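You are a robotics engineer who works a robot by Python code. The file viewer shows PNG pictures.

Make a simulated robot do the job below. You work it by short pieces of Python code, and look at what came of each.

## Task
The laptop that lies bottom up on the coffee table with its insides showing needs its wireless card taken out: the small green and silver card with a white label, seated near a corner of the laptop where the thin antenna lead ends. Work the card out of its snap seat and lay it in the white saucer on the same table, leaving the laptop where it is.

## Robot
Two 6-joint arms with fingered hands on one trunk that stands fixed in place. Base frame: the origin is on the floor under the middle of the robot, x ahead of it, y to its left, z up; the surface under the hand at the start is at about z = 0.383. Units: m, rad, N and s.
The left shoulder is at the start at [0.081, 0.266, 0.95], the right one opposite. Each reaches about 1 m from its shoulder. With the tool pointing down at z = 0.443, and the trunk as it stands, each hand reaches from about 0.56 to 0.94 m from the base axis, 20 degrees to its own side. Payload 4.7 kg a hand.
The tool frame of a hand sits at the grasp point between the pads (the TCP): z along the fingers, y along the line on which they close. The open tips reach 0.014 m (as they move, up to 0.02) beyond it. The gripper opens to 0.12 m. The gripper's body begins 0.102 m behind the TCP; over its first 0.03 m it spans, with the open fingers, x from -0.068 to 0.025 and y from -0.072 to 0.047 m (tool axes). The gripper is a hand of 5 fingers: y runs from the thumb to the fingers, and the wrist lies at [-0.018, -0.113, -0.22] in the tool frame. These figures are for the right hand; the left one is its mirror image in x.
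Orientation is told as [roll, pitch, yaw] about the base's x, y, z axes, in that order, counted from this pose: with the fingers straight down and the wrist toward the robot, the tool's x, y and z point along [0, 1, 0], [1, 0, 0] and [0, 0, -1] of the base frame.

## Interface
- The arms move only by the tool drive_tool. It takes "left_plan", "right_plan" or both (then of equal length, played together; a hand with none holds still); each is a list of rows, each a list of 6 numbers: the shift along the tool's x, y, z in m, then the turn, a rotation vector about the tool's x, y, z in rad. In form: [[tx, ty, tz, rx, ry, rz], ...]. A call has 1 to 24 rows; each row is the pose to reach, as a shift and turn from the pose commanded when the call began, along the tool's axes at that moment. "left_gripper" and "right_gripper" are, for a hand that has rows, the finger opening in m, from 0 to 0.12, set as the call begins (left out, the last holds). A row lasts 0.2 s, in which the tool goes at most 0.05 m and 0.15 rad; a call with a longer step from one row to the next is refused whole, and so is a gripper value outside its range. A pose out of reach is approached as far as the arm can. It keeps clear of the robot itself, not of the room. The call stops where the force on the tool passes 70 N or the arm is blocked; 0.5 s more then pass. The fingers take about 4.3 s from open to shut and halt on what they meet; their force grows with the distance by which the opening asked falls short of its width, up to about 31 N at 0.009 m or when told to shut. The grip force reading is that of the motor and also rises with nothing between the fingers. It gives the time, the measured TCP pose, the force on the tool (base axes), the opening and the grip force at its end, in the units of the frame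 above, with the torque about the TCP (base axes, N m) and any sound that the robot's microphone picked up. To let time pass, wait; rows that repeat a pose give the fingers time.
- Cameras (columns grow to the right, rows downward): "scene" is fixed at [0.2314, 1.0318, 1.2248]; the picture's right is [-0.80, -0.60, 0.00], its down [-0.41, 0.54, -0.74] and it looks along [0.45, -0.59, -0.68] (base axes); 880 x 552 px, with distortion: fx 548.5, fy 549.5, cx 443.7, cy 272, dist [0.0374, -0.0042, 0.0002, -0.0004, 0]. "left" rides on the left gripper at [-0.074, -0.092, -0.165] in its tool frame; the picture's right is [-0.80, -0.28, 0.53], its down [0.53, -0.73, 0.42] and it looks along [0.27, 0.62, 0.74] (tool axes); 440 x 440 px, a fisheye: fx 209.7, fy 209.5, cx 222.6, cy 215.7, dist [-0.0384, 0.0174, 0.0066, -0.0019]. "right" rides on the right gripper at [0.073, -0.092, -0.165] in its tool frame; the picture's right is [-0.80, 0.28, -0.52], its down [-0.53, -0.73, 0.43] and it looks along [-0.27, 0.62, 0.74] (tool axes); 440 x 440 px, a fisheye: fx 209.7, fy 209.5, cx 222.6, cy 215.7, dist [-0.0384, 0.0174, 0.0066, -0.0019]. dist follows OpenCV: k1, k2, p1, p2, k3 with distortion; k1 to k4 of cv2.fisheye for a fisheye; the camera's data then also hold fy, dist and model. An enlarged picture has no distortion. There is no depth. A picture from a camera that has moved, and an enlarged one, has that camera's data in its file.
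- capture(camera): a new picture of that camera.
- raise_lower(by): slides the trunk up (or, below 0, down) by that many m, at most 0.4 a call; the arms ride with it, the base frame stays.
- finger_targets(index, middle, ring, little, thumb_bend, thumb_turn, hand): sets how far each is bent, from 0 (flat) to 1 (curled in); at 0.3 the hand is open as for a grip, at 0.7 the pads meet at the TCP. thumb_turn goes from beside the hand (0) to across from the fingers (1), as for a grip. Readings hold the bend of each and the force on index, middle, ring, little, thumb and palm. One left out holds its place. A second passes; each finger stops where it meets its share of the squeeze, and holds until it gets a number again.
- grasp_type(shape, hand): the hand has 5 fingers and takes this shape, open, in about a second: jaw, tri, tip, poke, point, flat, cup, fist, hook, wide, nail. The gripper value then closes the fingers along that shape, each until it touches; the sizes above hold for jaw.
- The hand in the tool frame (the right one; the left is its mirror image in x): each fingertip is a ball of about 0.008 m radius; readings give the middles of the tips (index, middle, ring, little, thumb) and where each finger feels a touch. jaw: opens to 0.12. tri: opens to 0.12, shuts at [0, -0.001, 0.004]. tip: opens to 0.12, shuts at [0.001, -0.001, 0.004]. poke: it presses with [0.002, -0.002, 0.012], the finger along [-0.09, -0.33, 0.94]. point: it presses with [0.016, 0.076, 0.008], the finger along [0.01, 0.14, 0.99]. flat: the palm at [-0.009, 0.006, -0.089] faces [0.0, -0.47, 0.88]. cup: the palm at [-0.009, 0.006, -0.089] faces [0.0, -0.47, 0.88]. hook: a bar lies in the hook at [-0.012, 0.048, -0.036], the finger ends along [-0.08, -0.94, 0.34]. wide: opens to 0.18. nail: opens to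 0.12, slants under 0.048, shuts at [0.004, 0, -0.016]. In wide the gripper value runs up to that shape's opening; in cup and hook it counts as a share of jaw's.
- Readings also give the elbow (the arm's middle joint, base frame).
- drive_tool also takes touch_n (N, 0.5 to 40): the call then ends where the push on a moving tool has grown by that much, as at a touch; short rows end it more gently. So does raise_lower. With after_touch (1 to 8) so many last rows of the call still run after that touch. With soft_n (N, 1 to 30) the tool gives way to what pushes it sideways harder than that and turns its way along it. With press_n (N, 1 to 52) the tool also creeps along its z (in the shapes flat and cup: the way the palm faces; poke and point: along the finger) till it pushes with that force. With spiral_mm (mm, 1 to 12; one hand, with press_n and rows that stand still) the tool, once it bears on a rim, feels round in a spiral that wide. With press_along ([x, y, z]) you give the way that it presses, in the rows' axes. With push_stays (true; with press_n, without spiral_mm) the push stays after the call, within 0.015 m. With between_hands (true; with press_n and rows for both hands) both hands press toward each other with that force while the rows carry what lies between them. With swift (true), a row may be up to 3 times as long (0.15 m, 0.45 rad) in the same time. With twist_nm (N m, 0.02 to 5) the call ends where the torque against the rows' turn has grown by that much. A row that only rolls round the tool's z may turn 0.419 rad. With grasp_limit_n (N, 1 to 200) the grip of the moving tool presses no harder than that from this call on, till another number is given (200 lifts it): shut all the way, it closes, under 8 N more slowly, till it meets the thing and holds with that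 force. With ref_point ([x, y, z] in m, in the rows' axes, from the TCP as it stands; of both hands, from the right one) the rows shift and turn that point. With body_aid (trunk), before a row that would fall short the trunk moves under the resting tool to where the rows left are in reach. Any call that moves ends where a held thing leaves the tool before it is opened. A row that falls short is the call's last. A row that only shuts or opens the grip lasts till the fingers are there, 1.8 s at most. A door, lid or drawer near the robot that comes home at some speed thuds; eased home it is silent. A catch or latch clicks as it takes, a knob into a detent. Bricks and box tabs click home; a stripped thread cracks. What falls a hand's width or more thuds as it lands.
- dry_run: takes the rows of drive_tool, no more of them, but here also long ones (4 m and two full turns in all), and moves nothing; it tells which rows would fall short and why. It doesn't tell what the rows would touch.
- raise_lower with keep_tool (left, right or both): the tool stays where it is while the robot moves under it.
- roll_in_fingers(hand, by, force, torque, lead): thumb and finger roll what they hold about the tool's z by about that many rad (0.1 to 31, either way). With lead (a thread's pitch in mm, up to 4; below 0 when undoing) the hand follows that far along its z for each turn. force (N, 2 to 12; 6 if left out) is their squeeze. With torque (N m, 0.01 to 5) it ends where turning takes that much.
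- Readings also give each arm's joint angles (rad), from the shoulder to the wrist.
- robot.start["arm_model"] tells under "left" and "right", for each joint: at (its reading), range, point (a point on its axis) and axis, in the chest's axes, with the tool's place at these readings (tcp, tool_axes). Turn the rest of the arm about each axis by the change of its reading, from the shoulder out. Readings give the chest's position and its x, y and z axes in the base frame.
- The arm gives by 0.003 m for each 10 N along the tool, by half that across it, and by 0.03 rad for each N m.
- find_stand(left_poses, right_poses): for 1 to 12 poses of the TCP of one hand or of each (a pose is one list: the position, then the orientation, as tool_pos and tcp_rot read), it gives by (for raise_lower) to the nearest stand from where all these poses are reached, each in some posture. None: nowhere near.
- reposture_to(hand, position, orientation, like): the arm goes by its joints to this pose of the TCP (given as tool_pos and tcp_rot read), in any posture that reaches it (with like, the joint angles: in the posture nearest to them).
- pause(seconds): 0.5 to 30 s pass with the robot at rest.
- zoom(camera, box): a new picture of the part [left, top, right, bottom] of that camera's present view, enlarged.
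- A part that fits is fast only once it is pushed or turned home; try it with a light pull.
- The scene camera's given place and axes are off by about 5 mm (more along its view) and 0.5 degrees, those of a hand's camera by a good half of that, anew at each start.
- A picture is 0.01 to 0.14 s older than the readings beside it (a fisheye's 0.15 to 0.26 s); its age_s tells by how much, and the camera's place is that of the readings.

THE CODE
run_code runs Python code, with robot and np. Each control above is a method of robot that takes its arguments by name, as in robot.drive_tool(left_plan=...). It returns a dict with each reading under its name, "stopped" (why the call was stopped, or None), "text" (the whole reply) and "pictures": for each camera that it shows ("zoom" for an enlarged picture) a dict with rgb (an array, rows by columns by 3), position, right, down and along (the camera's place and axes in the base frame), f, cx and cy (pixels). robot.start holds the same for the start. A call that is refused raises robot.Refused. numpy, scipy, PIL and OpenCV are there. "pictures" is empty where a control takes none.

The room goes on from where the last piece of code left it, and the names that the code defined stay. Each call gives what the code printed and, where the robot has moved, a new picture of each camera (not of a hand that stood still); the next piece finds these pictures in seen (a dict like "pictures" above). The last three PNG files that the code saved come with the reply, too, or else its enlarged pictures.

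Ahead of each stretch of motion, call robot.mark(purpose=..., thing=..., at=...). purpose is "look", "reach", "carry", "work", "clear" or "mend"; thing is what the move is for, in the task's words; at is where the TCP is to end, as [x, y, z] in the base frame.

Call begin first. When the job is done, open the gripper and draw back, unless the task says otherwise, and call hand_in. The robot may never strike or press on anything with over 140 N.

Request:
begin()

```text
The code runs in /workdir/runs/start0.
time_s: 0.0
left_tool_pos: [0.6774, 0.4925, 0.6886]
left_tcp_rot: [-0.003, 0.001, 0.0]
left_contact_force: [0.4, 0.1, -0.3]
left_ft_torque: [0.01, -0.03, -0.03]
left_gripper_width: 0.1197
left_grip_force: 0.0
left_shape: jaw
left_bend: [0.3, 0.3, 0.3, 0.3, 0.3, 0.97]
left_finger forces: [0.0, 0.0, 0.0, 0.0, 0.1, 0.0]
left_fingertips: [[-0.008, 0.0677, 0.0042], [0.0135, 0.0685, 0.0053], [0.0329, 0.0689, 0.0004], [0.0515, 0.0675, -0.022], [0.0001, -0.0695, 0.003]]
left_joint angles: [0.534, 0.883, 0.0, 1.745, 0.812, -1.557, 0.279]
left_elbow: [0.2917, 0.5752, 0.7424]
right_tool_pos: [0.7052, 0.0709, 0.7952]
right_tcp_rot: [-0.002, -0.001, 0.001]
right_contact_force: [-1.0, 0.1, 1.1]
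right_ft_torque: [0.0, -0.02, 0.0]
right_gripper_width: 0.1194
right_grip_force: 0.0
right_shape: jaw
right_bend: [0.3, 0.3, 0.3, 0.3, 0.3, 0.97]
right_finger forces: [0.1, 0.0, 0.0, 0.1, 0.0, 0.1]
right_fingertips: [[0.0066, 0.0683, 0.0043], [-0.0125, 0.0682, 0.0042], [-0.0324, 0.0695, 0.0], [-0.0507, 0.0666, -0.022], [0.0001, -0.069, 0.0032]]
right_joint angles: [1.105, -0.34, 0.0, 1.536, -0.374, -1.958, 0.309]
right_elbow: [0.4116, -0.0563, 0.7629]
trunk travel left (down, up): [-0.424, 0.516]
chest position: [0.0046, 0.0017, 0.9469]
chest axes: [[1.0, -0.0002, -0.0045], [0.0002, 1.0, -0.0026], [0.0045, 0.0026, 1.0]]
at 0 s; pictures: scene, right, left
```

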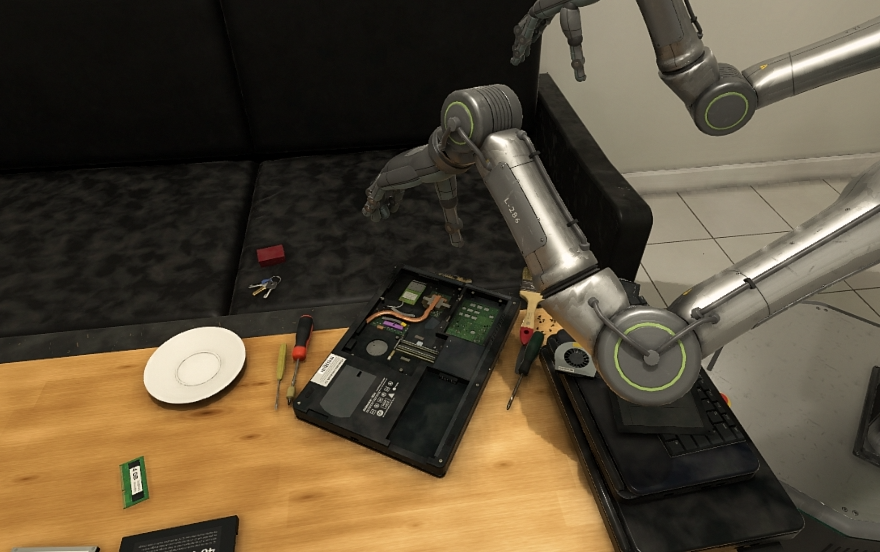

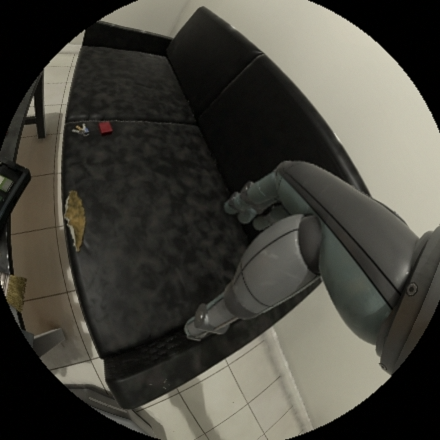

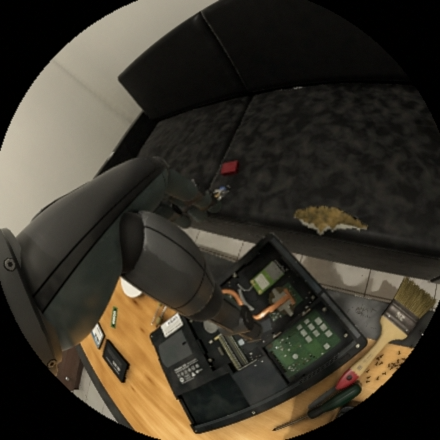

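```python
from PIL import Image
print(robot.start.keys())
for k,v in robot.start['pictures'].items():
    print(k,{a:b for a,b in v.items() if a!='rgb'})
print(robot.start['arm_model'])
z1=robot.zoom(camera='scene',box=[365,255,465,335])
z2=robot.zoom(camera='left',box=[230,240,310,320])
z3=robot.zoom(camera='scene',box=[270,240,570,490])
for z in (z1,z2,z3):
    print({a:b for a,b in z['pictures']['zoom'].items() if a!='rgb'}, z['pictures']['zoom']['rgb'].shape)
```

```text
dict_keys(['stopped', 'text', 'time_s', 'left_tool_pos', 'left_tcp_rot', 'left_contact_force', 'left_ft_torque', 'left_gripper_width', 'left_grip_force', 'left_shape', 'left_bend', 'left_finger forces', 'left_fingertips', 'left_joint angles', 'left_elbow', 'right_tool_pos', 'right_tcp_rot', 'right_contact_force', 'right_ft_torque', 'right_gripper_width', 'right_grip_force', 'right_shape', 'right_bend', 'right_finger forces', 'right_fingertips', 'right_joint angles', 'right_elbow', 'trunk travel left (down, up)', 'chest position', 'chest axes', 'pictures', 'arm_model'])
scene {'position': array([0.2314, 1.0318, 1.2248]), 'right': array([-0.7969, -0.6041,  0.    ]), 'down': array([-0.4078,  0.5379, -0.7378]), 'along': array([ 0.4457, -0.588 , -0.675 ]), 'f': 548.5, 'cx': 443.7, 'cy': 272.0, 'fy': 549.5, 'dist': array([ 0.0374, -0.0042,  0.0002, -0.0004,  0.    ]), 'model': 'radial', 'age_s': 0.081}
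right {'position': array([0.6143, 0.1446, 0.9601]), 'right': array([ 0.2789, -0.8033,  0.5261]), 'down': array([-0.7334, -0.5319, -0.4235]), 'along': array([ 0.62  , -0.2678, -0.7375]), 'f': 209.7, 'cx': 222.6, 'cy': 215.7, 'fy': 209.5, 'dist': array([-0.0384,  0.0174,  0.0066, -0.0019]), 'model': 'fisheye', 'age_s': 0.215}
left {'position': array([0.587 , 0.4177, 0.8563]), 'right': array([-0.2803, -0.8037, -0.5248]), 'down': array([-0.7326,  0.5324, -0.4241]), 'along': array([ 0.6202,  0.2655, -0.7381]), 'f': 209.7, 'cx': 222.6, 'cy': 215.7, 'fy': 209.5, 'dist': array([-0.0384,  0.0174,  0.0066, -0.0019]), 'model': 'fisheye', 'age_s': 0.185}
{'left': {'at': [0.53372, 0.88279, 0.0, 1.7462, 0.81193, -1.55753, 0.27943], 'range': [[-1.15192, 2.96706], [-0.40143, 2.56563], [0.0, 0.0], [0.03491, 2.51327], [-2.86234, 2.86234], [-2.00713, 2.00713], [-3.00197, 3.00197]], 'point': [[0.0657, 0.1888, 0.0011], [0.0771, 0.2634, 0.0043], [0.1318, 0.3581, -0.0623], [0.2873, 0.5743, -0.2019], [0.3862, 0.5679, -0.1559], [0.5571, 0.5062, -0.0289], [0.5906, 0.5064, -0.0726]], 'axis': [[0.0013, -0.9546, -0.298], [0.8587, -0.1516, 0.4896], [0.0, 0.0, 0.0], [0.2832, -0.6558, -0.6998], [-0.771, 0.2784, -0.5728], [-0.2191, -0.9604, -0.1719], [-0.6082, -0.0033, 0.7938]], 'slides': [False, False, False, False, False, False, False], 'tcp': [0.6723, 0.4893, -0.2484], 'tool_axes': [[0.0001, 1.0, 0.0043], [1.0, -0.0001, 0.008], [0.008, 0.0043, -1.0]]}, 'right': {'at': [1.10497, -0.34104, 0.0, 1.53554, -0.37333, -1.95826, 0.30927], 'range': [[-1.15192, 2.96706], [-0.40143, 2.56563], [0.0, 0.0], [0.03491, 2.51327], [-2.86234, 2.86234], [-2.00713, 2.00713], [-3.00197, 3.00197]], 'point': [[0.0657, -0.1938, 0.0001], [0.0856, -0.2657, 0.0118], [0.1776, -0.206, -0.0543], [0.4068, -0.0582, -0.1809], [0.4786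, -0.0144, -0.1112], [0.5829, 0.0473, 0.0745], [0.6164, 0.0475, 0.0308]], 'axis': [[-0.0013, -0.9561, 0.293], [-0.4453, -0.2618, -0.8562], [0.0, 0.0, 0.0], [0.5344, -0.845, -0.0196], [0.4704, 0.2781, 0.8375], [0.2414, -0.9534, 0.181], [0.6081, 0.0033, -0.7938]], 'slides': [False, False, False, False, False, False, False], 'tcp': [0.6981, 0.0661, -0.1449], 'tool_axes': [[0.0003, 1.0, 0.0043], [1.0, -0.0003, 0.0079], [0.0079, 0.0043, -1.0]]}}
{'position': array([0.2314, 1.0318, 1.2248]), 'right': array([-0.7969, -0.6041,  0.    ]), 'down': array([-0.4078,  0.5379, -0.7378]), 'along': array([ 0.4457, -0.588 , -0.675 ]), 'f': 3771.6, 'cx': 637.0, 'cy': 116.4, 'age_s': 0.081} (548, 880, 3)
{'position': array([0.587 , 0.4177, 0.8563]), 'right': array([-0.2803, -0.8037, -0.5248]), 'down': array([-0.7326,  0.5324, -0.4241]), 'along': array([ 0.6202,  0.2655, -0.7381]), 'f': 925.2, 'cx': -25.9, 'cy': -108.1, 'age_s': 0.185} (440, 440, 3)
{'position': array([0.2314, 1.0318, 1.2248]), 'right': array([-0.7969, -0.6041,  0.    ]), 'down': array([-0.4078,  0.5379, -0.7378]), 'along': array([ 0.4457, -0.588 , -0.675 ]), 'f': 1211.9, 'cx': 491.7, 'cy': 70.4, 'age_s': 0.081} (548, 880, 3)
at 0 s; pictures: 002_zoom.png, 003_zoom.png, 004_zoom.png
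```

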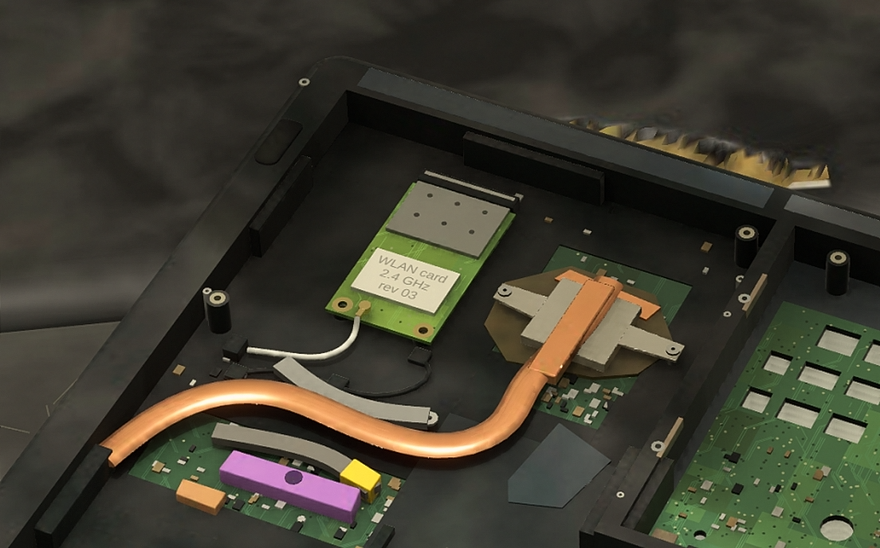

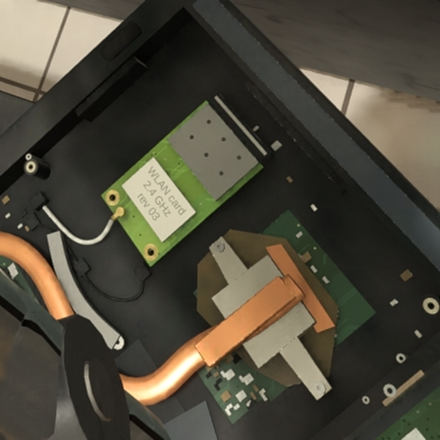

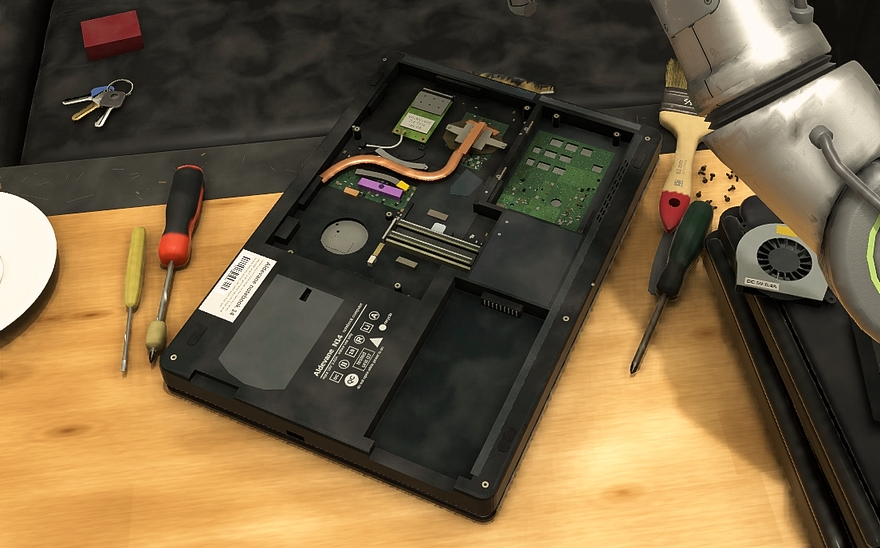

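```python
import cv2
Z1=z1['pictures']['zoom'];Z2=z2['pictures']['zoom'];Z3=z3['pictures']['zoom']
a=robot.zoom(camera='scene',box=[390,275,435,311])['pictures']['zoom']
b=robot.zoom(camera='left',box=[245,255,290,300])['pictures']['zoom']
c=robot.zoom(camera='scene',box=[130,315,260,415])['pictures']['zoom']
def up(p,name,s=2):
    Image.fromarray(p['rgb']).resize((p['rgb'].shape[1]*s,p['rgb'].shape[0]*s),Image.BICUBIC).save(name)
up(a,'a.png',1);up(b,'b.png',2);up(c,'c.png',1)
for z in (a,b,c):
    print({k:v for k,v in z.items() if k!='rgb'})
```

```text
{'position': array([0.2314, 1.0318, 1.2248]), 'right': array([-0.7969, -0.6041,  0.    ]), 'down': array([-0.4078,  0.5379, -0.7378]), 'along': array([ 0.4457, -0.588 , -0.675 ]), 'f': 8363.6, 'cx': 915.8, 'cy': -45.6, 'age_s': 0.081}
{'position': array([0.587 , 0.4177, 0.8563]), 'right': array([-0.2803, -0.8037, -0.5248]), 'down': array([-0.7326,  0.5324, -0.4241]), 'along': array([ 0.6202,  0.2655, -0.7381]), 'f': 1641.4, 'cx': -162.2, 'cy': -304.0, 'age_s': 0.185}
{'position': array([0.2314, 1.0318, 1.2248]), 'right': array([-0.7969, -0.6041,  0.    ]), 'down': array([-0.4078,  0.5379, -0.7378]), 'along': array([ 0.4457, -0.588 , -0.675 ]), 'f': 3025.3, 'cx': 1797.4, 'cy': -233.6, 'age_s': 0.081}
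at 0 s; pictures: a.png, b.png, c.png
```

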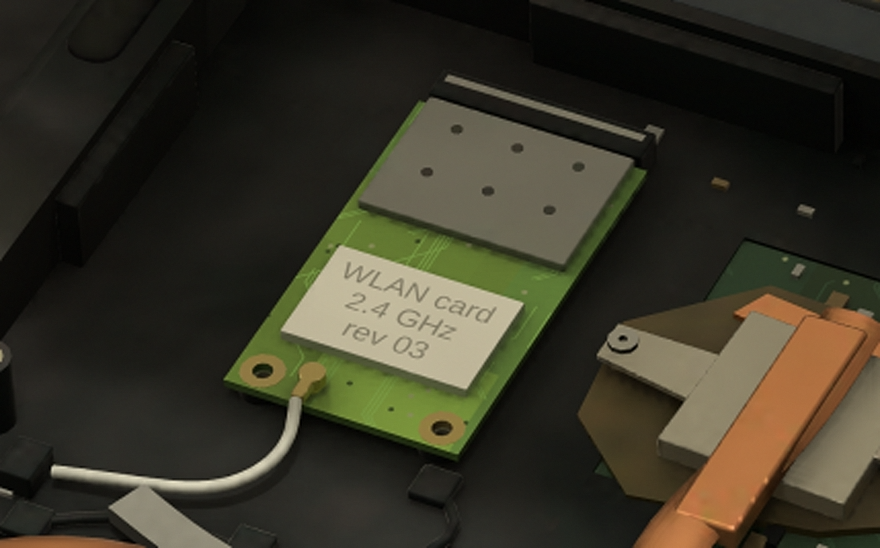

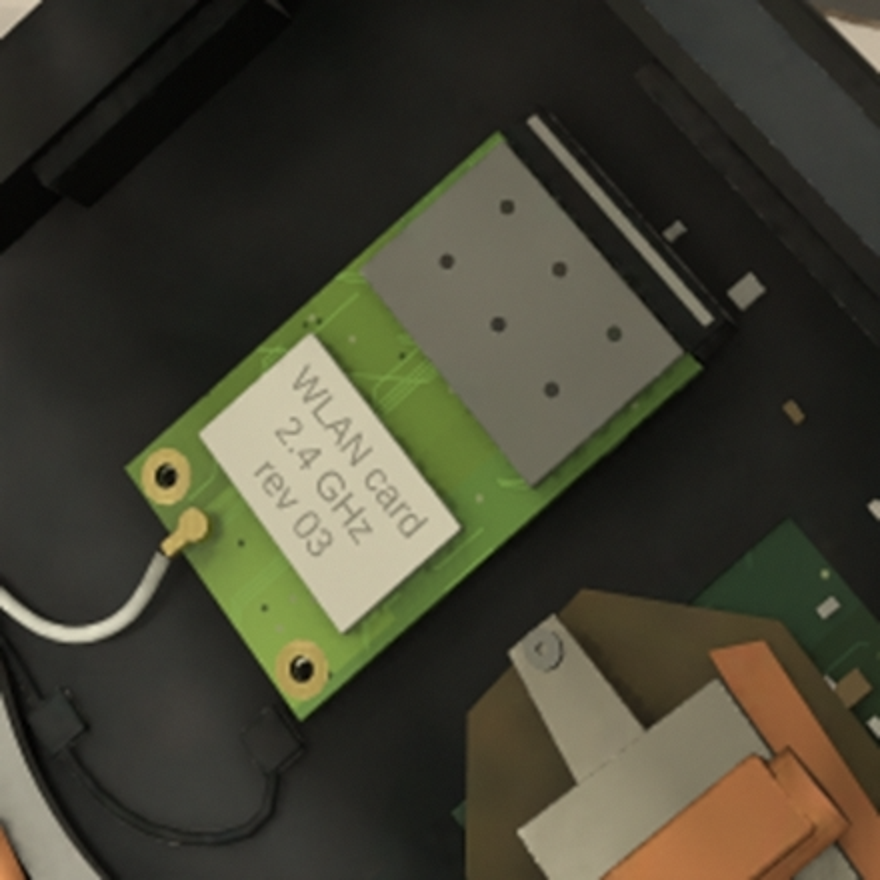

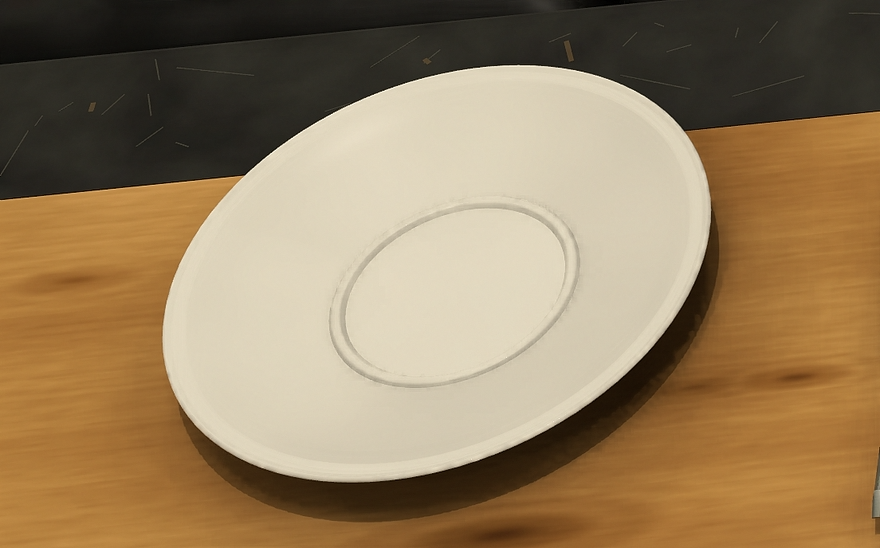

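```python
np.set_printoptions(precision=4,suppress=True)
def ray(p,u,v):
    d=np.array(p['along'])+np.array(p['right'])*(u-p['cx'])/p['f']+np.array(p['down'])*(v-p['cy'])/p.get('fy',p['f'])
    return np.array(p['position']),d/np.linalg.norm(d)
def tri(*rs):
    A=np.zeros((3,3));B=np.zeros(3)
    for o,d in rs:
        M=np.eye(3)-np.outer(d,d);A+=M;B+=M@o
    x=np.linalg.solve(A,B)
    return x,[np.linalg.norm(np.cross(x-o,d)) for o,d in rs]
def onz(p,u,v,z):
    o,d=ray(p,u,v);return o+d*(z-o[2])/d[2]
def proj(p,X):
    d=np.array(X)-p['position'];w=d@p['along']
    return np.array([p['cx']+p['f']*(d@p['right'])/w,p['cy']+p.get('fy',p['f'])*(d@p['down'])/w])
pts={'c_nl':((224,379),(125,467)),'c_nr':((459,456),(302,720)),'c_fr':((646,170),(701,366)),'c_fl':((419,101),(498,132)),
'h1':((262,371),(166,476)),'h2':((442,428),(301,669)),
'd1':((457,129),(507,207)),'d2':((517,148),(560,269)),'d3':((578,167),(614,334)),'d4':((427,172),(447,261)),'d5':((488,191),(498,324)),'d6':((549,210),(551,390)),
'l1':((339,245),(312,334)),'l2':((524,303),(461,526)),'l3':((468,390),(342,632)),'l4':((281,331),(199,434)),
'screw':((622,340),(545,650)),'slotL':((447,77),(533,119)),'slotR':((645,138),(710,321)),'smd':((720,182),(793,411))}
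P={}
for k,(pa,pb) in pts.items():
    P[k],e=tri(ray(a,*pa),ray(b,(pb[0]-.5)/2,(pb[1]-.5)/2));print(k,P[k],np.round(e,4))
for i,j in (('c_nl','c_nr'),('c_fl','c_fr'),('c_nl','c_fl'),('c_nr','c_fr')):
    d=P[j]-P[i];print(i,j,np.linalg.norm(d),np.degrees(np.arctan2(d[1],d[0])))
for z in (.383,.39,.40):
    print(z,onz(c,455,294,z),onz(c,437,274,z))
```

```text
c_nl [0.708  0.5328 0.5286] [0.0027 0.0027]
c_nr [0.6779 0.5254 0.5284] [0.0031 0.0031]
c_fr [0.6911 0.4741 0.5273] [0.0032 0.0032]
c_fl [0.7211 0.4815 0.5271] [0.0027 0.0027]
h1 [0.7053 0.529  0.5285] [0.0028 0.0028]
h2 [0.6822 0.5234 0.5287] [0.0031 0.0031]
d1 [0.7131 0.4838 0.5288] [0.0027 0.0027]
d2 [0.7051 0.4819 0.5287] [0.0029 0.0029]
d3 [0.697  0.48   0.5288] [0.003 0.003]
d4 [0.711  0.4919 0.529 ] [0.0028 0.0028]
d5 [0.703 0.49  0.529] [0.0029 0.0029]
d6 [0.6949 0.4881 0.5292] [0.003 0.003]
l1 [0.711  0.5081 0.5293] [0.0029 0.0029]
l2 [0.6872 0.5022 0.5293] [0.0031 0.0031]
l3 [0.6831 0.5176 0.5298] [0.003 0.003]
l4 [0.707  0.5235 0.5296] [0.0028 0.0028]
screw [0.6738 0.4999 0.5294] [0.0035 0.0035]
slotL [0.72   0.4773 0.5286] [0.0027 0.0027]
slotR [0.6939 0.471  0.5286] [0.003 0.003]
smd [0.6841 0.4686 0.5252] [0.0032 0.0032]
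c_nl c_nr 0.030924625617521514 -166.2591151669812
c_fl c_fr 0.03087993551289799 -166.2183051270932
c_nl c_fl 0.05297119633537811 -75.61898462111071
c_nr c_fr 0.0529840313914462 -75.57078590065271
0.383 [0.9941 0.7949 0.383 ] [1.0066 0.7935 0.383 ]
0.39 [0.9878 0.7969 0.39  ] [1.0002 0.7955 0.39  ]
0.4 [0.9787 0.7997 0.4   ] [0.991  0.7983 0.4   ]
at 0 s; pictures: none, as the robot has not moved
```

```python
d=robot.zoom(camera='right',box=[0,160,45,205])['pictures']['zoom']
e=robot.zoom(camera='left',box=[100,260,190,350])['pictures']['zoom']
f=robot.zoom(camera='left',box=[260,330,370,440])['pictures']['zoom']
up(d,'d.png');up(e,'e.png');up(f,'f.png')
```

```text
at 0 s; pictures: d.png, e.png, f.png
```

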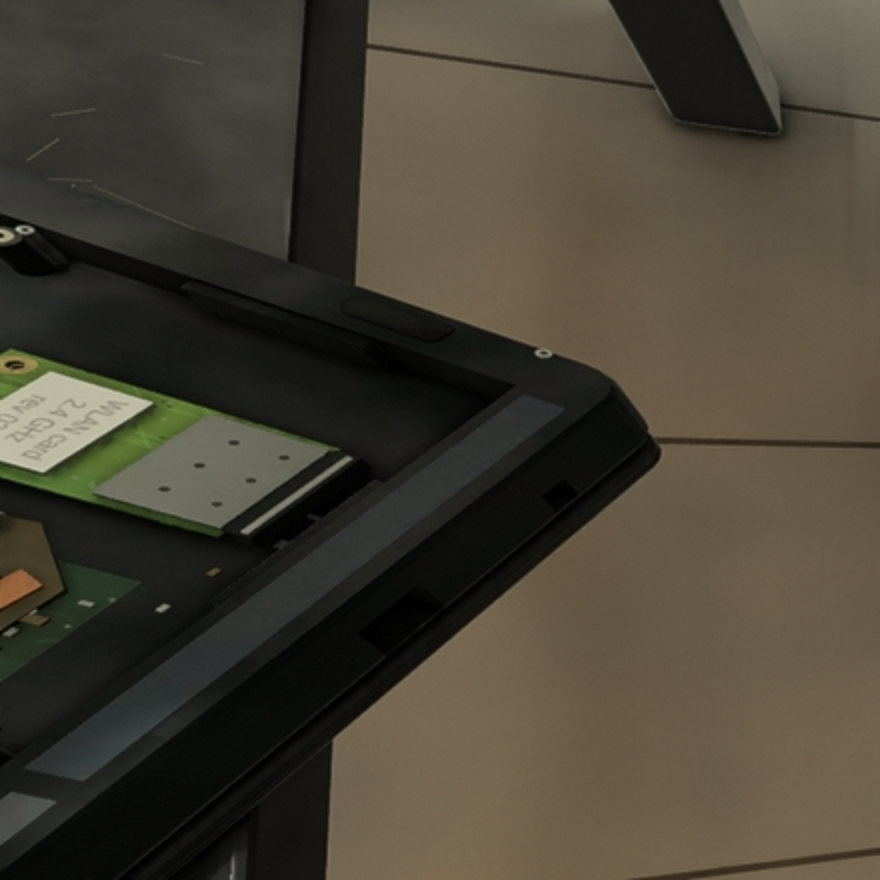

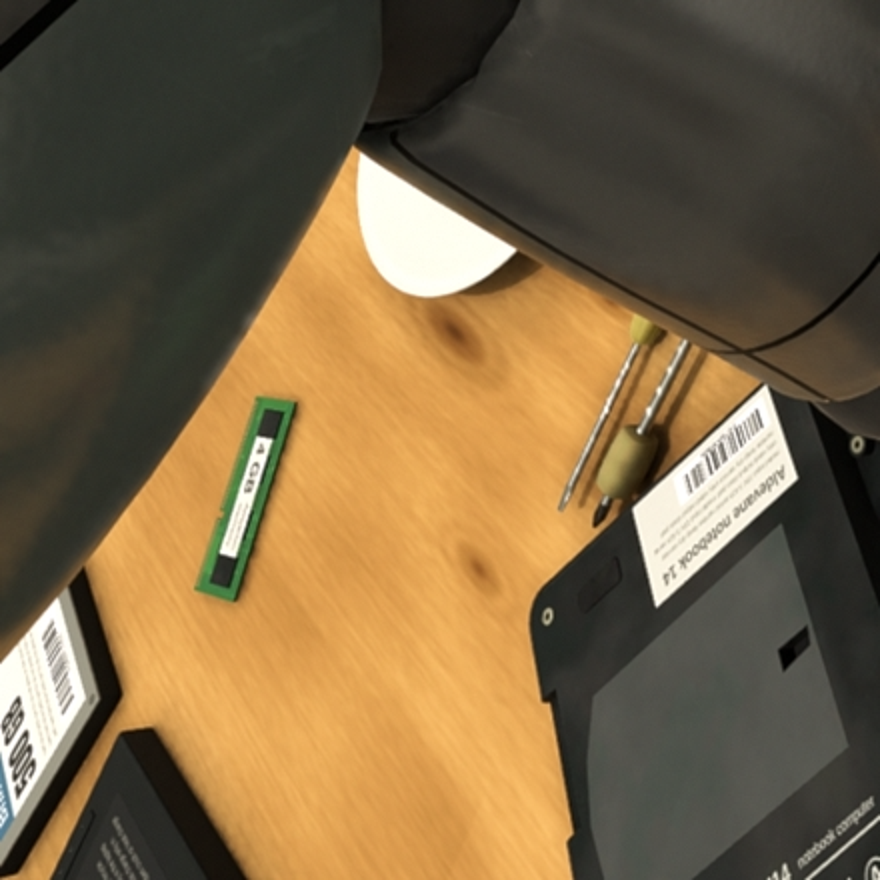

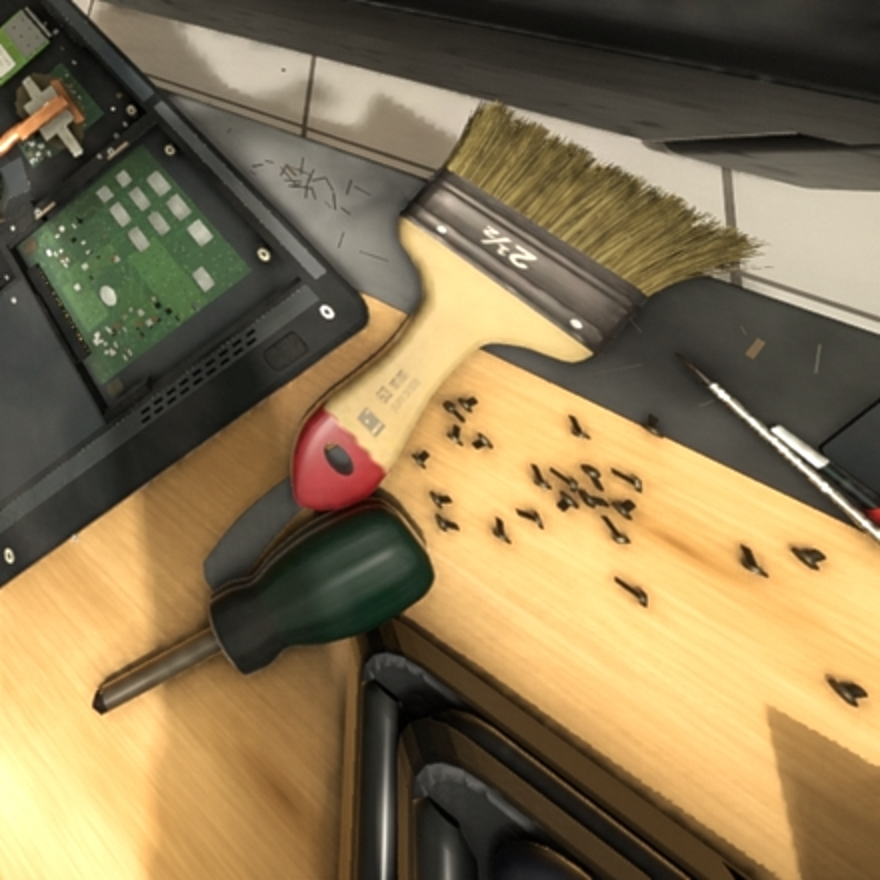

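```python
def r2(p,u,v): return ray(p,(u-.5)/2,(v-.5)/2)
pd={'d1':(284,457),'d2':(251,480),'d3':(216,504),'d4':(234,442),'d5':(200,465),'d6':(164,489),'h1':(15,365),'l1':(155,402),'l2':(44,473),'smd':(213,572)}
for k in pd:
    pa,pb=pts[k]
    print(k,tri(ray(a,*pa),r2(b,*pb),r2(d,*pd[k])), '| hands only',tri(r2(b,*pb),r2(d,*pd[k])))
g=robot.zoom(camera='scene',box=[100,380,340,530])['pictures']['zoom']
up(g,'g.png',1)
print('corner screw',tri(ray(Z1,304,82),r2(d,543,353)))
print('post',tri(ray(Z1,219,297),ray(Z2,31,166),r2(d,3,235)))
print('lap corner screw',tri(ray(Z3,173,357),r2(e,547,616)))
print('lap corner screw2',tri(ray(Z3,647,139),r2(f,327,312)))
print('sd tip',tri(ray(Z3,124,374),r2(e,562,509)))
print('sd tip2',tri(ray(Z3,632,374),r2(f,95,706)))
print('knot',tri(ray(c,796,377),r2(e,455,335)))
```

```text
d1 (array([0.7099, 0.4864, 0.5352]), [np.float64(0.0030309296191751074), np.float64(0.004976012537421376), np.float64(0.002973460177373324)]) | hands only (array([0.7053, 0.4798, 0.5468]), [np.float64(0.0017604549163267585), np.float64(0.0017604549163269397)])
d2 (array([0.702 , 0.4845, 0.5352]), [np.float64(0.003160178676643441), np.float64(0.005104519940127788), np.float64(0.0029985309629236923)]) | hands only (array([0.6976, 0.4778, 0.547 ]), [np.float64(0.0017878919624738504), np.float64(0.001787891962473825)])
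d3 (array([0.6941, 0.4826, 0.5353]), [np.float64(0.0032693918535373063), np.float64(0.005161778882631354), np.float64(0.0029777710944075752)]) | hands only (array([0.6898, 0.4759, 0.5472]), [np.float64(0.001762193189377777), np.float64(0.0017621931893779049)])
d4 (array([0.708 , 0.4943, 0.5351]), [np.float64(0.0029829234671945874), np.float64(0.004940346287246923), np.float64(0.0029617335779862065)]) | hands only (array([0.7035, 0.4875, 0.5467]), [np.float64(0.0018130219825360145), np.float64(0.0018130219825358072)])
d5 (array([0.7002, 0.4924, 0.5351]), [np.float64(0.0030425261923046976), np.float64(0.004991348941040096), np.float64(0.0029459426262554277)]) | hands only (array([0.6959, 0.4856, 0.5468]), [np.float64(0.001834686483717288), np.float64(0.0018346864837173365)])
d6 (array([0.6922, 0.4905, 0.5352]), [np.float64(0.003171709635071294), np.float64(0.005067908801490584), np.float64(0.002918626886891481)]) | hands only (array([0.6881, 0.4837, 0.5469]), [np.float64(0.0018366091267173494), np.float64(0.001836609126717429)])
h1 (array([0.703 , 0.5307, 0.5334]), [np.float64(0.0028067477915382413), np.float64(0.004645368125033948), np.float64(0.0027578152677134944)]) | hands only (array([0.6987, 0.5231, 0.5445]), [np.float64(0.00192307665661203), np.float64(0.0019230766566118759)])
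l1 (array([0.7084, 0.5102, 0.5348]), [np.float64(0.002919545793143117), np.float64(0.004867843429518125), np.float64(0.0028618040964789445)]) | hands only (array([0.704 , 0.5031, 0.5459]), [np.float64(0.0020201274912211697), np.float64(0.0020201274912210847)])
l2 (array([0.6849, 0.5043, 0.5349]), [np.float64(0.0031083857222317574), np.float64(0.004969541373244422), np.float64(0.00285444219189848)]) | hands only (array([0.681 , 0.4971, 0.5466]), [np.float64(0.001858861230091375), np.float64(0.00185886123009136)])
smd (array([0.6812, 0.4714, 0.5319]), [np.float64(0.0034578787932471795), np.float64(0.005357803628152679), np.float64(0.0029979041358119594)]) | hands only (array([0.6774, 0.4649, 0.5442]), [np.float64(0.0017449105601210913), np.float64(0.0017449105601209402)])
corner screw (array([0.7601, 0.4821, 0.5438]), [np.float64(0.0008605730779111266), np.float64(0.0008605730779109618)])
post (array([0.7253, 0.5535, 0.5406]), [np.float64(0.0020816299936557065), np.float64(0.004070145883330232), np.float64(0.0026043443350207986)])
lap corner screw (array([0.6768, 0.7891, 0.5422]), [np.float64(0.0031302920718081066), np.float64(0.0031302920718080736)])
lap corner screw2 (array([0.5338, 0.4204, 0.5391]), [np.float64(0.005661985649661963), np.float64(0.005661985649661656)])
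sd tip (array([0.7108, 0.8095, 0.517 ]), [np.float64(0.002017312623894122), np.float64(0.0020173126238940647)])
sd tip2 (array([0.4343, 0.5958, 0.5142]), [np.float64(0.005966411426132579), np.float64(0.0059664114261326435)])
knot (array([0.7529, 0.8037, 0.5555]), [np.float64(0.009592685899902947), np.float64(0.009592685899902982)])
at 0 s; pictures: g.png
```

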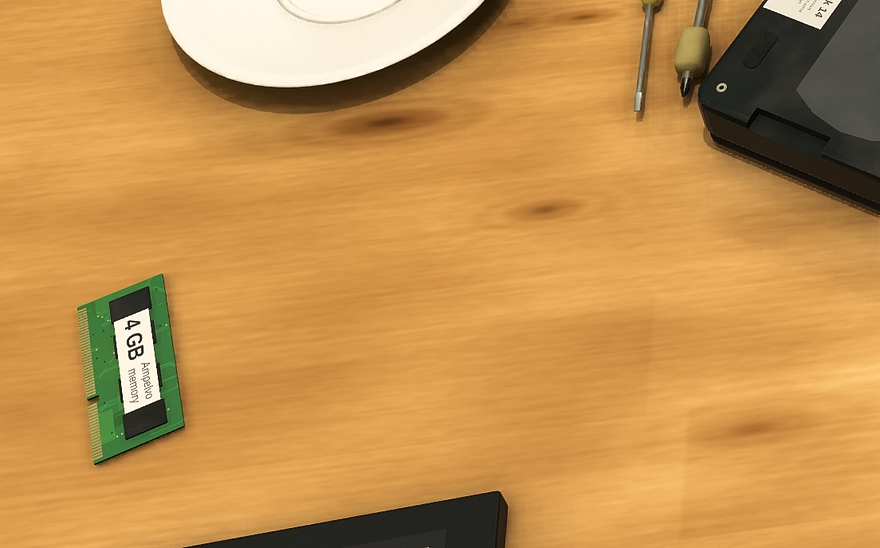

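```python
from scipy.optimize import least_squares
from scipy.spatial.transform import Rotation as Ro
def h(u,v): return ((u-.5)/2,(v-.5)/2)
obs=[] # (point, camname, pic, uv)
for k,(pa,pb) in pts.items():
    if k in('c_nl','c_nr','c_fr','c_fl','h1','h2','d1','d3','d4','d6','screw','smd','l1','l2'):
        obs.append((k,'scene',a,pa));obs.append((k,'left',b,h(*pb)))
        if k in pd: obs.append((k,'right',d,h(*pd[k])))
obs+=[('cs','scene',Z1,(304,82)),('cs','right',d,h(543,353)),('post','scene',Z1,(219,297)),('post','left',Z2,(31,166)),('post','right',d,h(3,235)),
('cs1','scene',g,(721,87)),('cs1','left',e,h(547,616)),('cs2','scene',Z3,(647,139)),('cs2','left',f,h(327,312)),
('sd','scene',g,(638,111)),('sd','left',e,h(562,509)),
('k1','scene',g,(386,122)),('k1','left',e,h(455,335)),('k2','scene',g,(545,209)),('k2','left',e,h(478,569)),
('m1','scene',g,(163,274)),('m1','left',e,h(297,402)),('m2','scene',g,(185,426)),('m2','left',e,h(236,600)),('m3','scene',g,(95,463)),('m3','left',e,h(195,589)),('m4','scene',g,(78,308)),('m4','left',e,h(257,397)),
('p2','scene',Z1,(746,233)),('p2','left',Z2,(431,305)),('p3','scene',Z1,(838,258)),('p3','left',f,h(170,151))]
def corr(p,x):
    B=np.array([p['right'],p['down'],p['along']]).T
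    B2=B@Ro.from_rotvec(x[3:]).as_matrix()
    q=dict(p);q['position']=p['position']+B@x[:3];q['right'],q['down'],q['along']=B2.T
    return q
def BA(obs,extra=None):
    names=sorted({o[0] for o in obs});cams=['scene','left','right']
    X0=[tri(*[ray(o[2],*o[3]) for o in obs if o[0]==n])[0] for n in names]
    sig=np.array([.005,.005,.008,.007,.007,.007]+[.0025]*3+[.004]*3+[.0025]*3+[.004]*3)
    def res(x):
        C={c:x[6*i:6*i+6] for i,c in enumerate(cams)};X=dict(zip(names,x[18:].reshape(-1,3)))
        r=list(x[:18]/sig)
        for n,cn,p,uv in obs:
            s={'scene':.0004,'left':.001,'right':.001}[cn]*(3 if n in('k1','k2','sd') else 1)
            q=corr(p,C[cn]);o,dd=ray(q,*uv);v=X[n]-o;v/=np.linalg.norm(v)
            r+=list((v-dd)/s)
        if extra: r+=extra(X,C)
        return np.array(r)
    s=least_squares(res,np.r_[np.zeros(18),np.ravel(X0)],x_scale=.003)
    return {c:s.x[6*i:6*i+6] for i,c in enumerate(cams)},dict(zip(names,s.x[18:].reshape(-1,3))),s
def ex(X,C):
    return [(X['cs'][2]-X['cs1'][2])/.0007,(X['cs'][2]-X['cs2'][2])/.0007,(np.linalg.norm(X['c_nl']-X['c_nr'])-.030)/.0004,(np.linalg.norm(X['m1']-X['m2'])-.0676)/.001]
for E in (None,ex):
    C,X,s=BA(obs,E);print(s.cost,C)
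    for k,v in X.items():print(k,v)
    print(np.linalg.norm(X['c_nl']-X['c_nr']),np.linalg.norm(X['m1']-X['m2']),np.linalg.norm(X['m1']-X['m4']))
cc=corr(c,C['scene'])
for z in (.515,.52,.53,.54): print(z,onz(cc,455,294,z),onz(cc,437,274,z))
```

```text
4.441622177824406 {'scene': array([ 0.0034, -0.0023,  0.0014,  0.0051,  0.0049, -0.0028]), 'left': array([-0.0016,  0.0004,  0.0016,  0.0012, -0.0003,  0.0034]), 'right': array([ 0.0007,  0.0011, -0.0004,  0.0011, -0.0004, -0.0027])}
c_fl [0.7137 0.4798 0.5418]
c_fr [0.6848 0.4727 0.5418]
c_nl [0.702  0.5293 0.5414]
c_nr [0.6729 0.5222 0.541 ]
cs [0.7553 0.4747 0.5511]
cs1 [0.6744 0.7812 0.5492]
cs2 [0.5324 0.4198 0.5496]
d1 [0.706  0.4821 0.5434]
d3 [0.6906 0.4784 0.5433]
d4 [0.7042 0.4898 0.5432]
d6 [0.6887 0.4861 0.5432]
h1 [0.6993 0.5256 0.5414]
h2 [0.677  0.5202 0.5415]
k1 [0.7896 0.8637 0.5186]
k2 [0.7066 0.8501 0.5184]
l1 [0.7045 0.5054 0.5429]
l2 [0.6815 0.4997 0.5428]
m1 [0.7991 0.956  0.5196]
m2 [0.7385 0.9844 0.519 ]
m3 [0.7507 1.0112 0.5198]
m4 [0.8112 0.9831 0.52  ]
p2 [0.6284 0.4477 0.5485]
p3 [0.604  0.4411 0.5488]
post [0.7211 0.548  0.5486]
screw [0.6686 0.4974 0.5427]
sd [0.7081 0.8006 0.5255]
smd [0.678  0.4674 0.5399]
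0.02997033165053018 0.06694895787020344 0.02964745981838591
5.767062530511184 {'scene': array([ 0.0033, -0.0045, -0.0004,  0.0011,  0.0043, -0.0039]), 'left': array([-0.0017,  0.0009,  0.0022, -0.0001, -0.0008,  0.0042]), 'right': array([ 0.0009,  0.0013, -0.0004,  0.0003, -0.0007, -0.0025])}
c_fl [0.7138 0.4809 0.5401]
c_fr [0.6848 0.4738 0.5401]
c_nl [0.702  0.5305 0.5399]
c_nr [0.6728 0.5234 0.5395]
cs [0.7557 0.4757 0.5489]
cs1 [0.6741 0.7829 0.5485]
cs2 [0.532  0.4207 0.5486]
d1 [0.7061 0.4832 0.5417]
d3 [0.6906 0.4795 0.5416]
d4 [0.7043 0.491  0.5416]
d6 [0.6887 0.4872 0.5416]
h1 [0.6993 0.5268 0.5398]
h2 [0.6769 0.5214 0.54  ]
k1 [0.7896 0.8658 0.5174]
k2 [0.7064 0.8521 0.5174]
l1 [0.7046 0.5066 0.5413]
l2 [0.6815 0.5008 0.5412]
m1 [0.7992 0.9584 0.5185]
m2 [0.7383 0.9868 0.5182]
m3 [0.7507 1.0137 0.5189]
m4 [0.8113 0.9856 0.519 ]
p2 [0.6282 0.4486 0.547 ]
p3 [0.6038 0.442  0.5474]
post [0.7212 0.5492 0.5471]
screw [0.6685 0.4986 0.5411]
sd [0.708  0.8025 0.5245]
smd [0.678  0.4685 0.5382]
0.03002877517798327 0.0672633790401929 0.029719384509875303
0.515 [0.8723 0.8238 0.515 ] [0.8829 0.8227 0.515 ]
0.52 [0.8678 0.8253 0.52  ] [0.8783 0.8241 0.52  ]
0.53 [0.8588 0.8281 0.53  ] [0.8691 0.827  0.53  ]
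0.54 [0.8498 0.831  0.54  ] [0.86   0.8298 0.54  ]
at 0 s; pictures: none, as the robot has not moved
```

```python
R0=np.array([[0,1,0],[1,0,0],[0,0,-1.]]).T
def Rof(rpy): return Ro.from_euler('xyz',rpy).as_matrix()@R0
def rpyof(R): return Ro.from_matrix(R@R0.T).as_euler('xyz')
card=[0.692,0.510,0.545,0,0,np.radians(13.7)]
print(robot.find_stand(left_poses=[card])['text'])
for pos in ([0.864,0.827,0.535],[0.845,0.813,0.535]):
  for pitch in (0,-10,-20,-30,-40):
    for yaw in (14,35):
        r=robot.find_stand(left_poses=[pos+[0,np.radians(pitch),np.radians(yaw)]])
        print(pos,pitch,yaw,r['text'][:200])
```

```text
by: 0.0
[0.864, 0.827, 0.535] 0 14 by: None
[0.864, 0.827, 0.535] 0 35 by: None
[0.864, 0.827, 0.535] -10 14 by: None
[0.864, 0.827, 0.535] -10 35 by: None
[0.864, 0.827, 0.535] -20 14 by: None
[0.864, 0.827, 0.535] -20 35 by: None
[0.864, 0.827, 0.535] -30 14 by: None
[0.864, 0.827, 0.535] -30 35 by: None
[0.864, 0.827, 0.535] -40 14 by: None
[0.864, 0.827, 0.535] -40 35 by: None
[0.845, 0.813, 0.535] 0 14 by: None
[0.845, 0.813, 0.535] 0 35 by: None
[0.845, 0.813, 0.535] -10 14 by: None
[0.845, 0.813, 0.535] -10 35 by: None
[0.845, 0.813, 0.535] -20 14 by: None
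[0.845, 0.813, 0.535] -20 35 by: None
[0.845, 0.813, 0.535] -30 14 by: None
[0.845, 0.813, 0.535] -30 35 by: None
[0.845, 0.813, 0.535] -40 14 by: None
[0.845, 0.813, 0.535] -40 35 by: -0.3
at 0 s; pictures: scene
```

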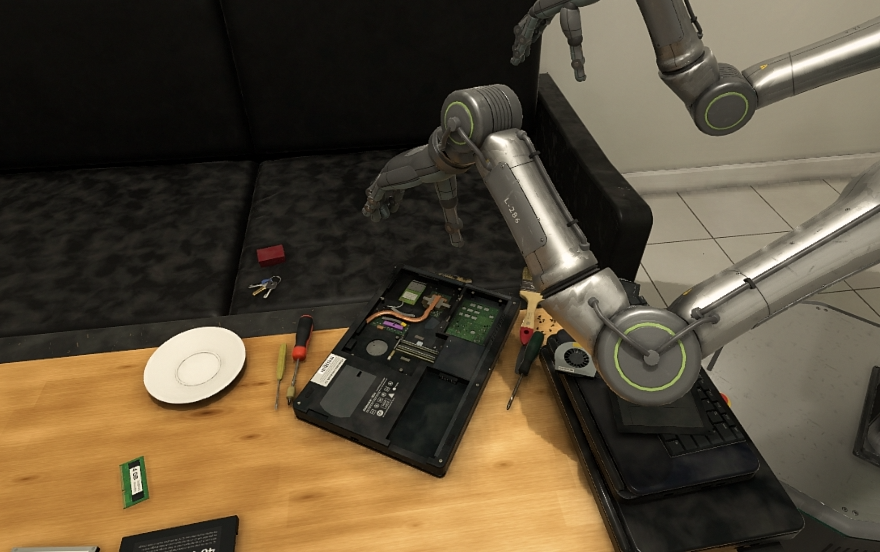

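```python
AM=robot.start['arm_model']
CP=np.array(robot.start['chest position']);CA=np.array(robot.start['chest axes']).T
def fk(q,dz=0,side='left',cp=None,ca=None):
    m=AM[side];R=np.eye(3);t=np.zeros(3);pp=[]
    cp=CP+[0,0,dz] if cp is None else cp; ca=CA if ca is None else ca
    for i in range(7):
        p=np.array(m['point'][i]);ax=np.array(m['axis'][i]);pp.append(cp+ca@(R@p+t))
        if np.linalg.norm(ax)<.5: continue
        Ri=Ro.from_rotvec(ax/np.linalg.norm(ax)*(q[i]-m['at'][i])).as_matrix()
        t=t+R@(p-Ri@p);R=R@Ri
    return cp+ca@(R@np.array(m['tcp'])+t),ca@R@np.array(m['tool_axes']).T,np.array(pp)
q0=np.array(robot.start['left_joint angles'])
print(fk(q0));print(fk(robot.start['right_joint angles'],side='right'))
idx=[0,1,3,4,5,6];rg=np.array(AM['left']['range'])[idx]
def full(x):
    q=np.zeros(7);q[idx]=x;return q
def ik(p,R,dz=0,q=q0,side='left',mg=0.02):
    def res(x):
        pp,RR,_=fk(full(x),dz,side)
        return np.r_[pp-p,.5*Ro.from_matrix(RR@R.T).as_rotvec()]
    s=least_squares(res,np.clip(np.array(q)[idx],rg[:,0]+mg+1e-3,rg[:,1]-mg-1e-3),bounds=(rg[:,0]+mg,rg[:,1]-mg))
    return full(s.x),np.linalg.norm(s.fun)
S=np.array([0.864,0.827,0.54])
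for dz in (0,-.1,-.15,-.2,-.25,-.3):
    out=[]
    for pitch in (20,30,40,50,60):
        q,er=ik(S,Rof([0,-np.radians(pitch),np.radians(38)]),dz);out.append(round(er,3))
    print(dz,out,q)
```

```text
(array([0.6761, 0.4905, 0.6942]), array([[-0.0001,  1.    ,  0.0035],
       [ 1.    ,  0.0001,  0.0016],
       [ 0.0016,  0.0035, -1.    ]]), array([[0.0703, 0.1905, 0.9472],
       [0.0818, 0.2651, 0.9502],
       [0.1362, 0.3596, 0.8831],
       [0.2912, 0.5755, 0.7423],
       [0.3903, 0.5693, 0.7879],
       [0.5619, 0.508 , 0.9142],
       [0.5952, 0.5081, 0.8703]]))
(array([0.7025, 0.0665, 0.7989]), array([[ 0.0017,  1.    ,  0.0045],
       [ 1.    , -0.0017,  0.0011],
       [ 0.0011,  0.0045, -1.    ]]), array([[ 0.0703, -0.1921,  0.9472],
       [ 0.0902, -0.264 ,  0.959 ],
       [ 0.182 , -0.2046,  0.8923],
       [ 0.4108, -0.0574,  0.7643],
       [ 0.4829, -0.0135,  0.8336],
       [ 0.588 ,  0.0486,  1.0188],
       [ 0.6214,  0.0486,  0.9749]]))
0 [np.float64(0.058), np.float64(0.045), np.float64(0.041), np.float64(0.046), np.float64(0.06)] [ 0.7709  0.6631  0.      0.1705 -2.3555 -0.5327  2.9767]
-0.1 [np.float64(0.033), np.float64(0.015), np.float64(0.006), np.float64(0.007), np.float64(0.017)] [ 0.8626  0.7239  0.      0.1704 -2.3656 -0.4447  2.9597]
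-0.15 [np.float64(0.025), np.float64(0.005), np.float64(0.0), np.float64(0.0), np.float64(0.0)] [ 0.8671  0.7579  0.      0.2725 -2.2301 -0.3542  2.8185]
-0.2 [np.float64(0.02), np.float64(0.0), np.float64(0.0), np.float64(0.0), np.float64(0.0)] [ 0.7751  0.8043  0.      0.5864 -1.4727 -0.2604  2.0888]
-0.25 [np.float64(0.018), np.float64(0.0), np.float64(0.0), np.float64(0.0), np.float64(0.0)] [ 0.7681  0.8478  0.      0.7221 -0.9545 -0.2758  1.5827]
-0.3 [np.float64(0.019), np.float64(0.0), np.float64(0.0), np.float64(0.0), np.float64(0.0)] [ 0.7886  0.8889  0.      0.8046 -0.6169 -0.3205  1.2513]
at 0 s; pictures: none, as the robot has not moved
```

```python
import time
t0=time.time()
for back in (0,0.015,0.03,0.045):
  pos=list(np.round(S-back*np.array([.82,.57,0]),4))
  out=[]
  for pitch in (20,25,30,35,40,45,50):
        r=robot.find_stand(left_poses=[[float(x) for x in pos]+[0,-np.radians(pitch),np.radians(40)]])
        q,er=ik(np.array(pos),Rof([0,-np.radians(pitch),np.radians(40)]),r['by'] if r.get('by') is not None else -.25)
        out.append((pitch,r.get('by'),round(float(q[3]),2)))
  print(back,out,time.time()-t0)
def rel(p0,Ra,p1,Rb): return [float(x) for x in np.r_[Ra.T@(np.array(p1)-p0),Ro.from_matrix(Ra.T@Rb).as_rotvec()]]
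pL=np.array(robot.start['left_tool_pos']);RL=Rof(robot.start['left_tcp_rot'])
for pitch in (20,25,30,35,40):
    r=robot.dry_run(left_plan=[rel(pL,RL,S+[0,0,.22],Rof([0,-np.radians(pitch),np.radians(40)]))])
    print(pitch,r['text'])
```

```text
0 [(20, None, 0.17), (25, None, 0.17), (30, None, 0.44), (35, None, 0.59), (40, None, 0.67), (45, None, 0.72), (50, None, 0.75)] 1.1442668437957764
0.015 [(20, None, 0.17), (25, None, 0.49), (30, None, 0.65), (35, None, 0.75), (40, None, 0.81), (45, -0.3, 0.89), (50, -0.3, 0.92)] 2.326895236968994
0.03 [(20, None, 0.51), (25, None, 0.68), (30, None, 0.79), (35, -0.3, 0.89), (40, -0.3, 0.95), (45, -0.3, 0.99), (50, -0.3, 1.02)] 3.371859550476074
0.045 [(20, None, 0.7), (25, None, 0.82), (30, -0.2, 0.88), (35, -0.3, 0.99), (40, -0.3, 1.05), (45, -0.3, 1.09), (50, -0.3, 1.11)] 4.46089243888855
20 left hand would fall short: row 1 (row 1: the arm is stretched; short by 0.026 m and 0.052 rad; no clear posture reaches the last pose from here; with body_aid the robot looks for a place from which the rows are in reach)
left fingertips at the last pose, as now bent (base frame): [[0.919, 0.863, 0.784], [0.906, 0.879, 0.783], [0.893, 0.893, 0.788], [0.874, 0.901, 0.808], [0.815, 0.786, 0.737]]
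25 left hand would fall short: row 1 (row 1: the arm is stretched; short by 0.008 m and 0.017 rad; no clear posture reaches the last pose from here; with body_aid the robot looks for a place from which the rows are in reach)
left fingertips at the last pose, as now bent (base frame): [[0.917, 0.862, 0.789], [0.905, 0.877, 0.788], [0.891, 0.892, 0.793], [0.871, 0.898, 0.812], [0.817, 0.787, 0.732]]
30 every row is in reach
left fingertips at the last pose, as now bent (base frame): [[0.915, 0.86, 0.795], [0.903, 0.876, 0.794], [0.889, 0.89, 0.799], [0.867, 0.896, 0.817], [0.82, 0.789, 0.727]]
35 every row is in reach
left fingertips at the last pose, as now bent (base frame): [[0.913, 0.858, 0.8], [0.901, 0.874, 0.799], [0.886, 0.888, 0.804], [0.864, 0.893, 0.821], [0.822, 0.791, 0.722]]
40 every row is in reach
left fingertips at the last pose, as now bent (base frame): [[0.911, 0.856, 0.805], [0.898, 0.872, 0.804], [0.883, 0.886, 0.808], [0.86, 0.889, 0.824], [0.825, 0.794, 0.717]]
at 0 s; pictures: scene
```

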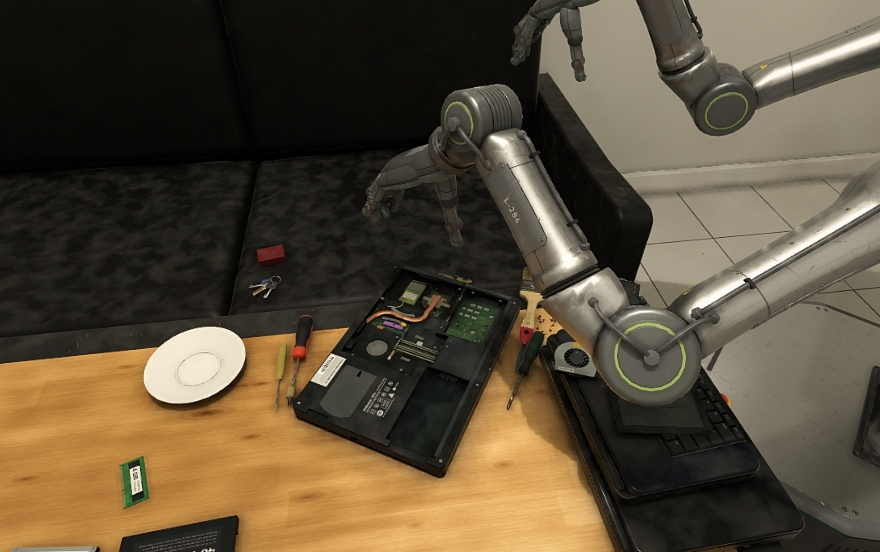

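```python
s1=robot.zoom(camera='scene',box=[500,270,880,552])['pictures']['zoom']
s2=robot.zoom(camera='scene',box=[480,40,780,300])['pictures']['zoom']
s3=robot.zoom(camera='right',box=[20,240,220,440])['pictures']['zoom']
up(s1,'s1.png',1);up(s2,'s2.png',1);up(s3,'s3.png',2)
Rg=Rof([0,0,np.radians(13.7)])
for dz in (0.05,0,-.05,-.1,-.15,-.2):
    q,er=ik(np.array([0.692,0.51,0.545]),Rg,dz);print(dz,q,round(er,4),fk(q,dz)[2][3])
```

```text
0.05 [ 0.3785  0.6285  0.      1.5012  0.4401 -1.2595  0.3128] 0.0 [0.2582 0.5046 0.6922]
0 [ 0.4112  0.6821  0.      1.579   0.4836 -1.3623  0.3507] 0.0 [0.2675 0.5211 0.6615]
-0.05 [ 0.4548  0.7371  0.      1.6386  0.5336 -1.4568  0.3863] 0.0 [0.2793 0.5365 0.6345]
-0.1 [ 0.5089  0.7917  0.      1.6808  0.5878 -1.5438  0.4182] 0.0 [0.2931 0.5502 0.6106]
-0.15 [ 0.5731  0.8434  0.      1.7059  0.6434 -1.6243  0.4443] 0.0 [0.308  0.5614 0.5893]
-0.2 [ 0.6471  0.8898  0.      1.7139  0.6965 -1.7     0.4623] 0.0 [0.3237 0.5694 0.57  ]
at 0 s; pictures: s1.png, s2.png, s3.png
```

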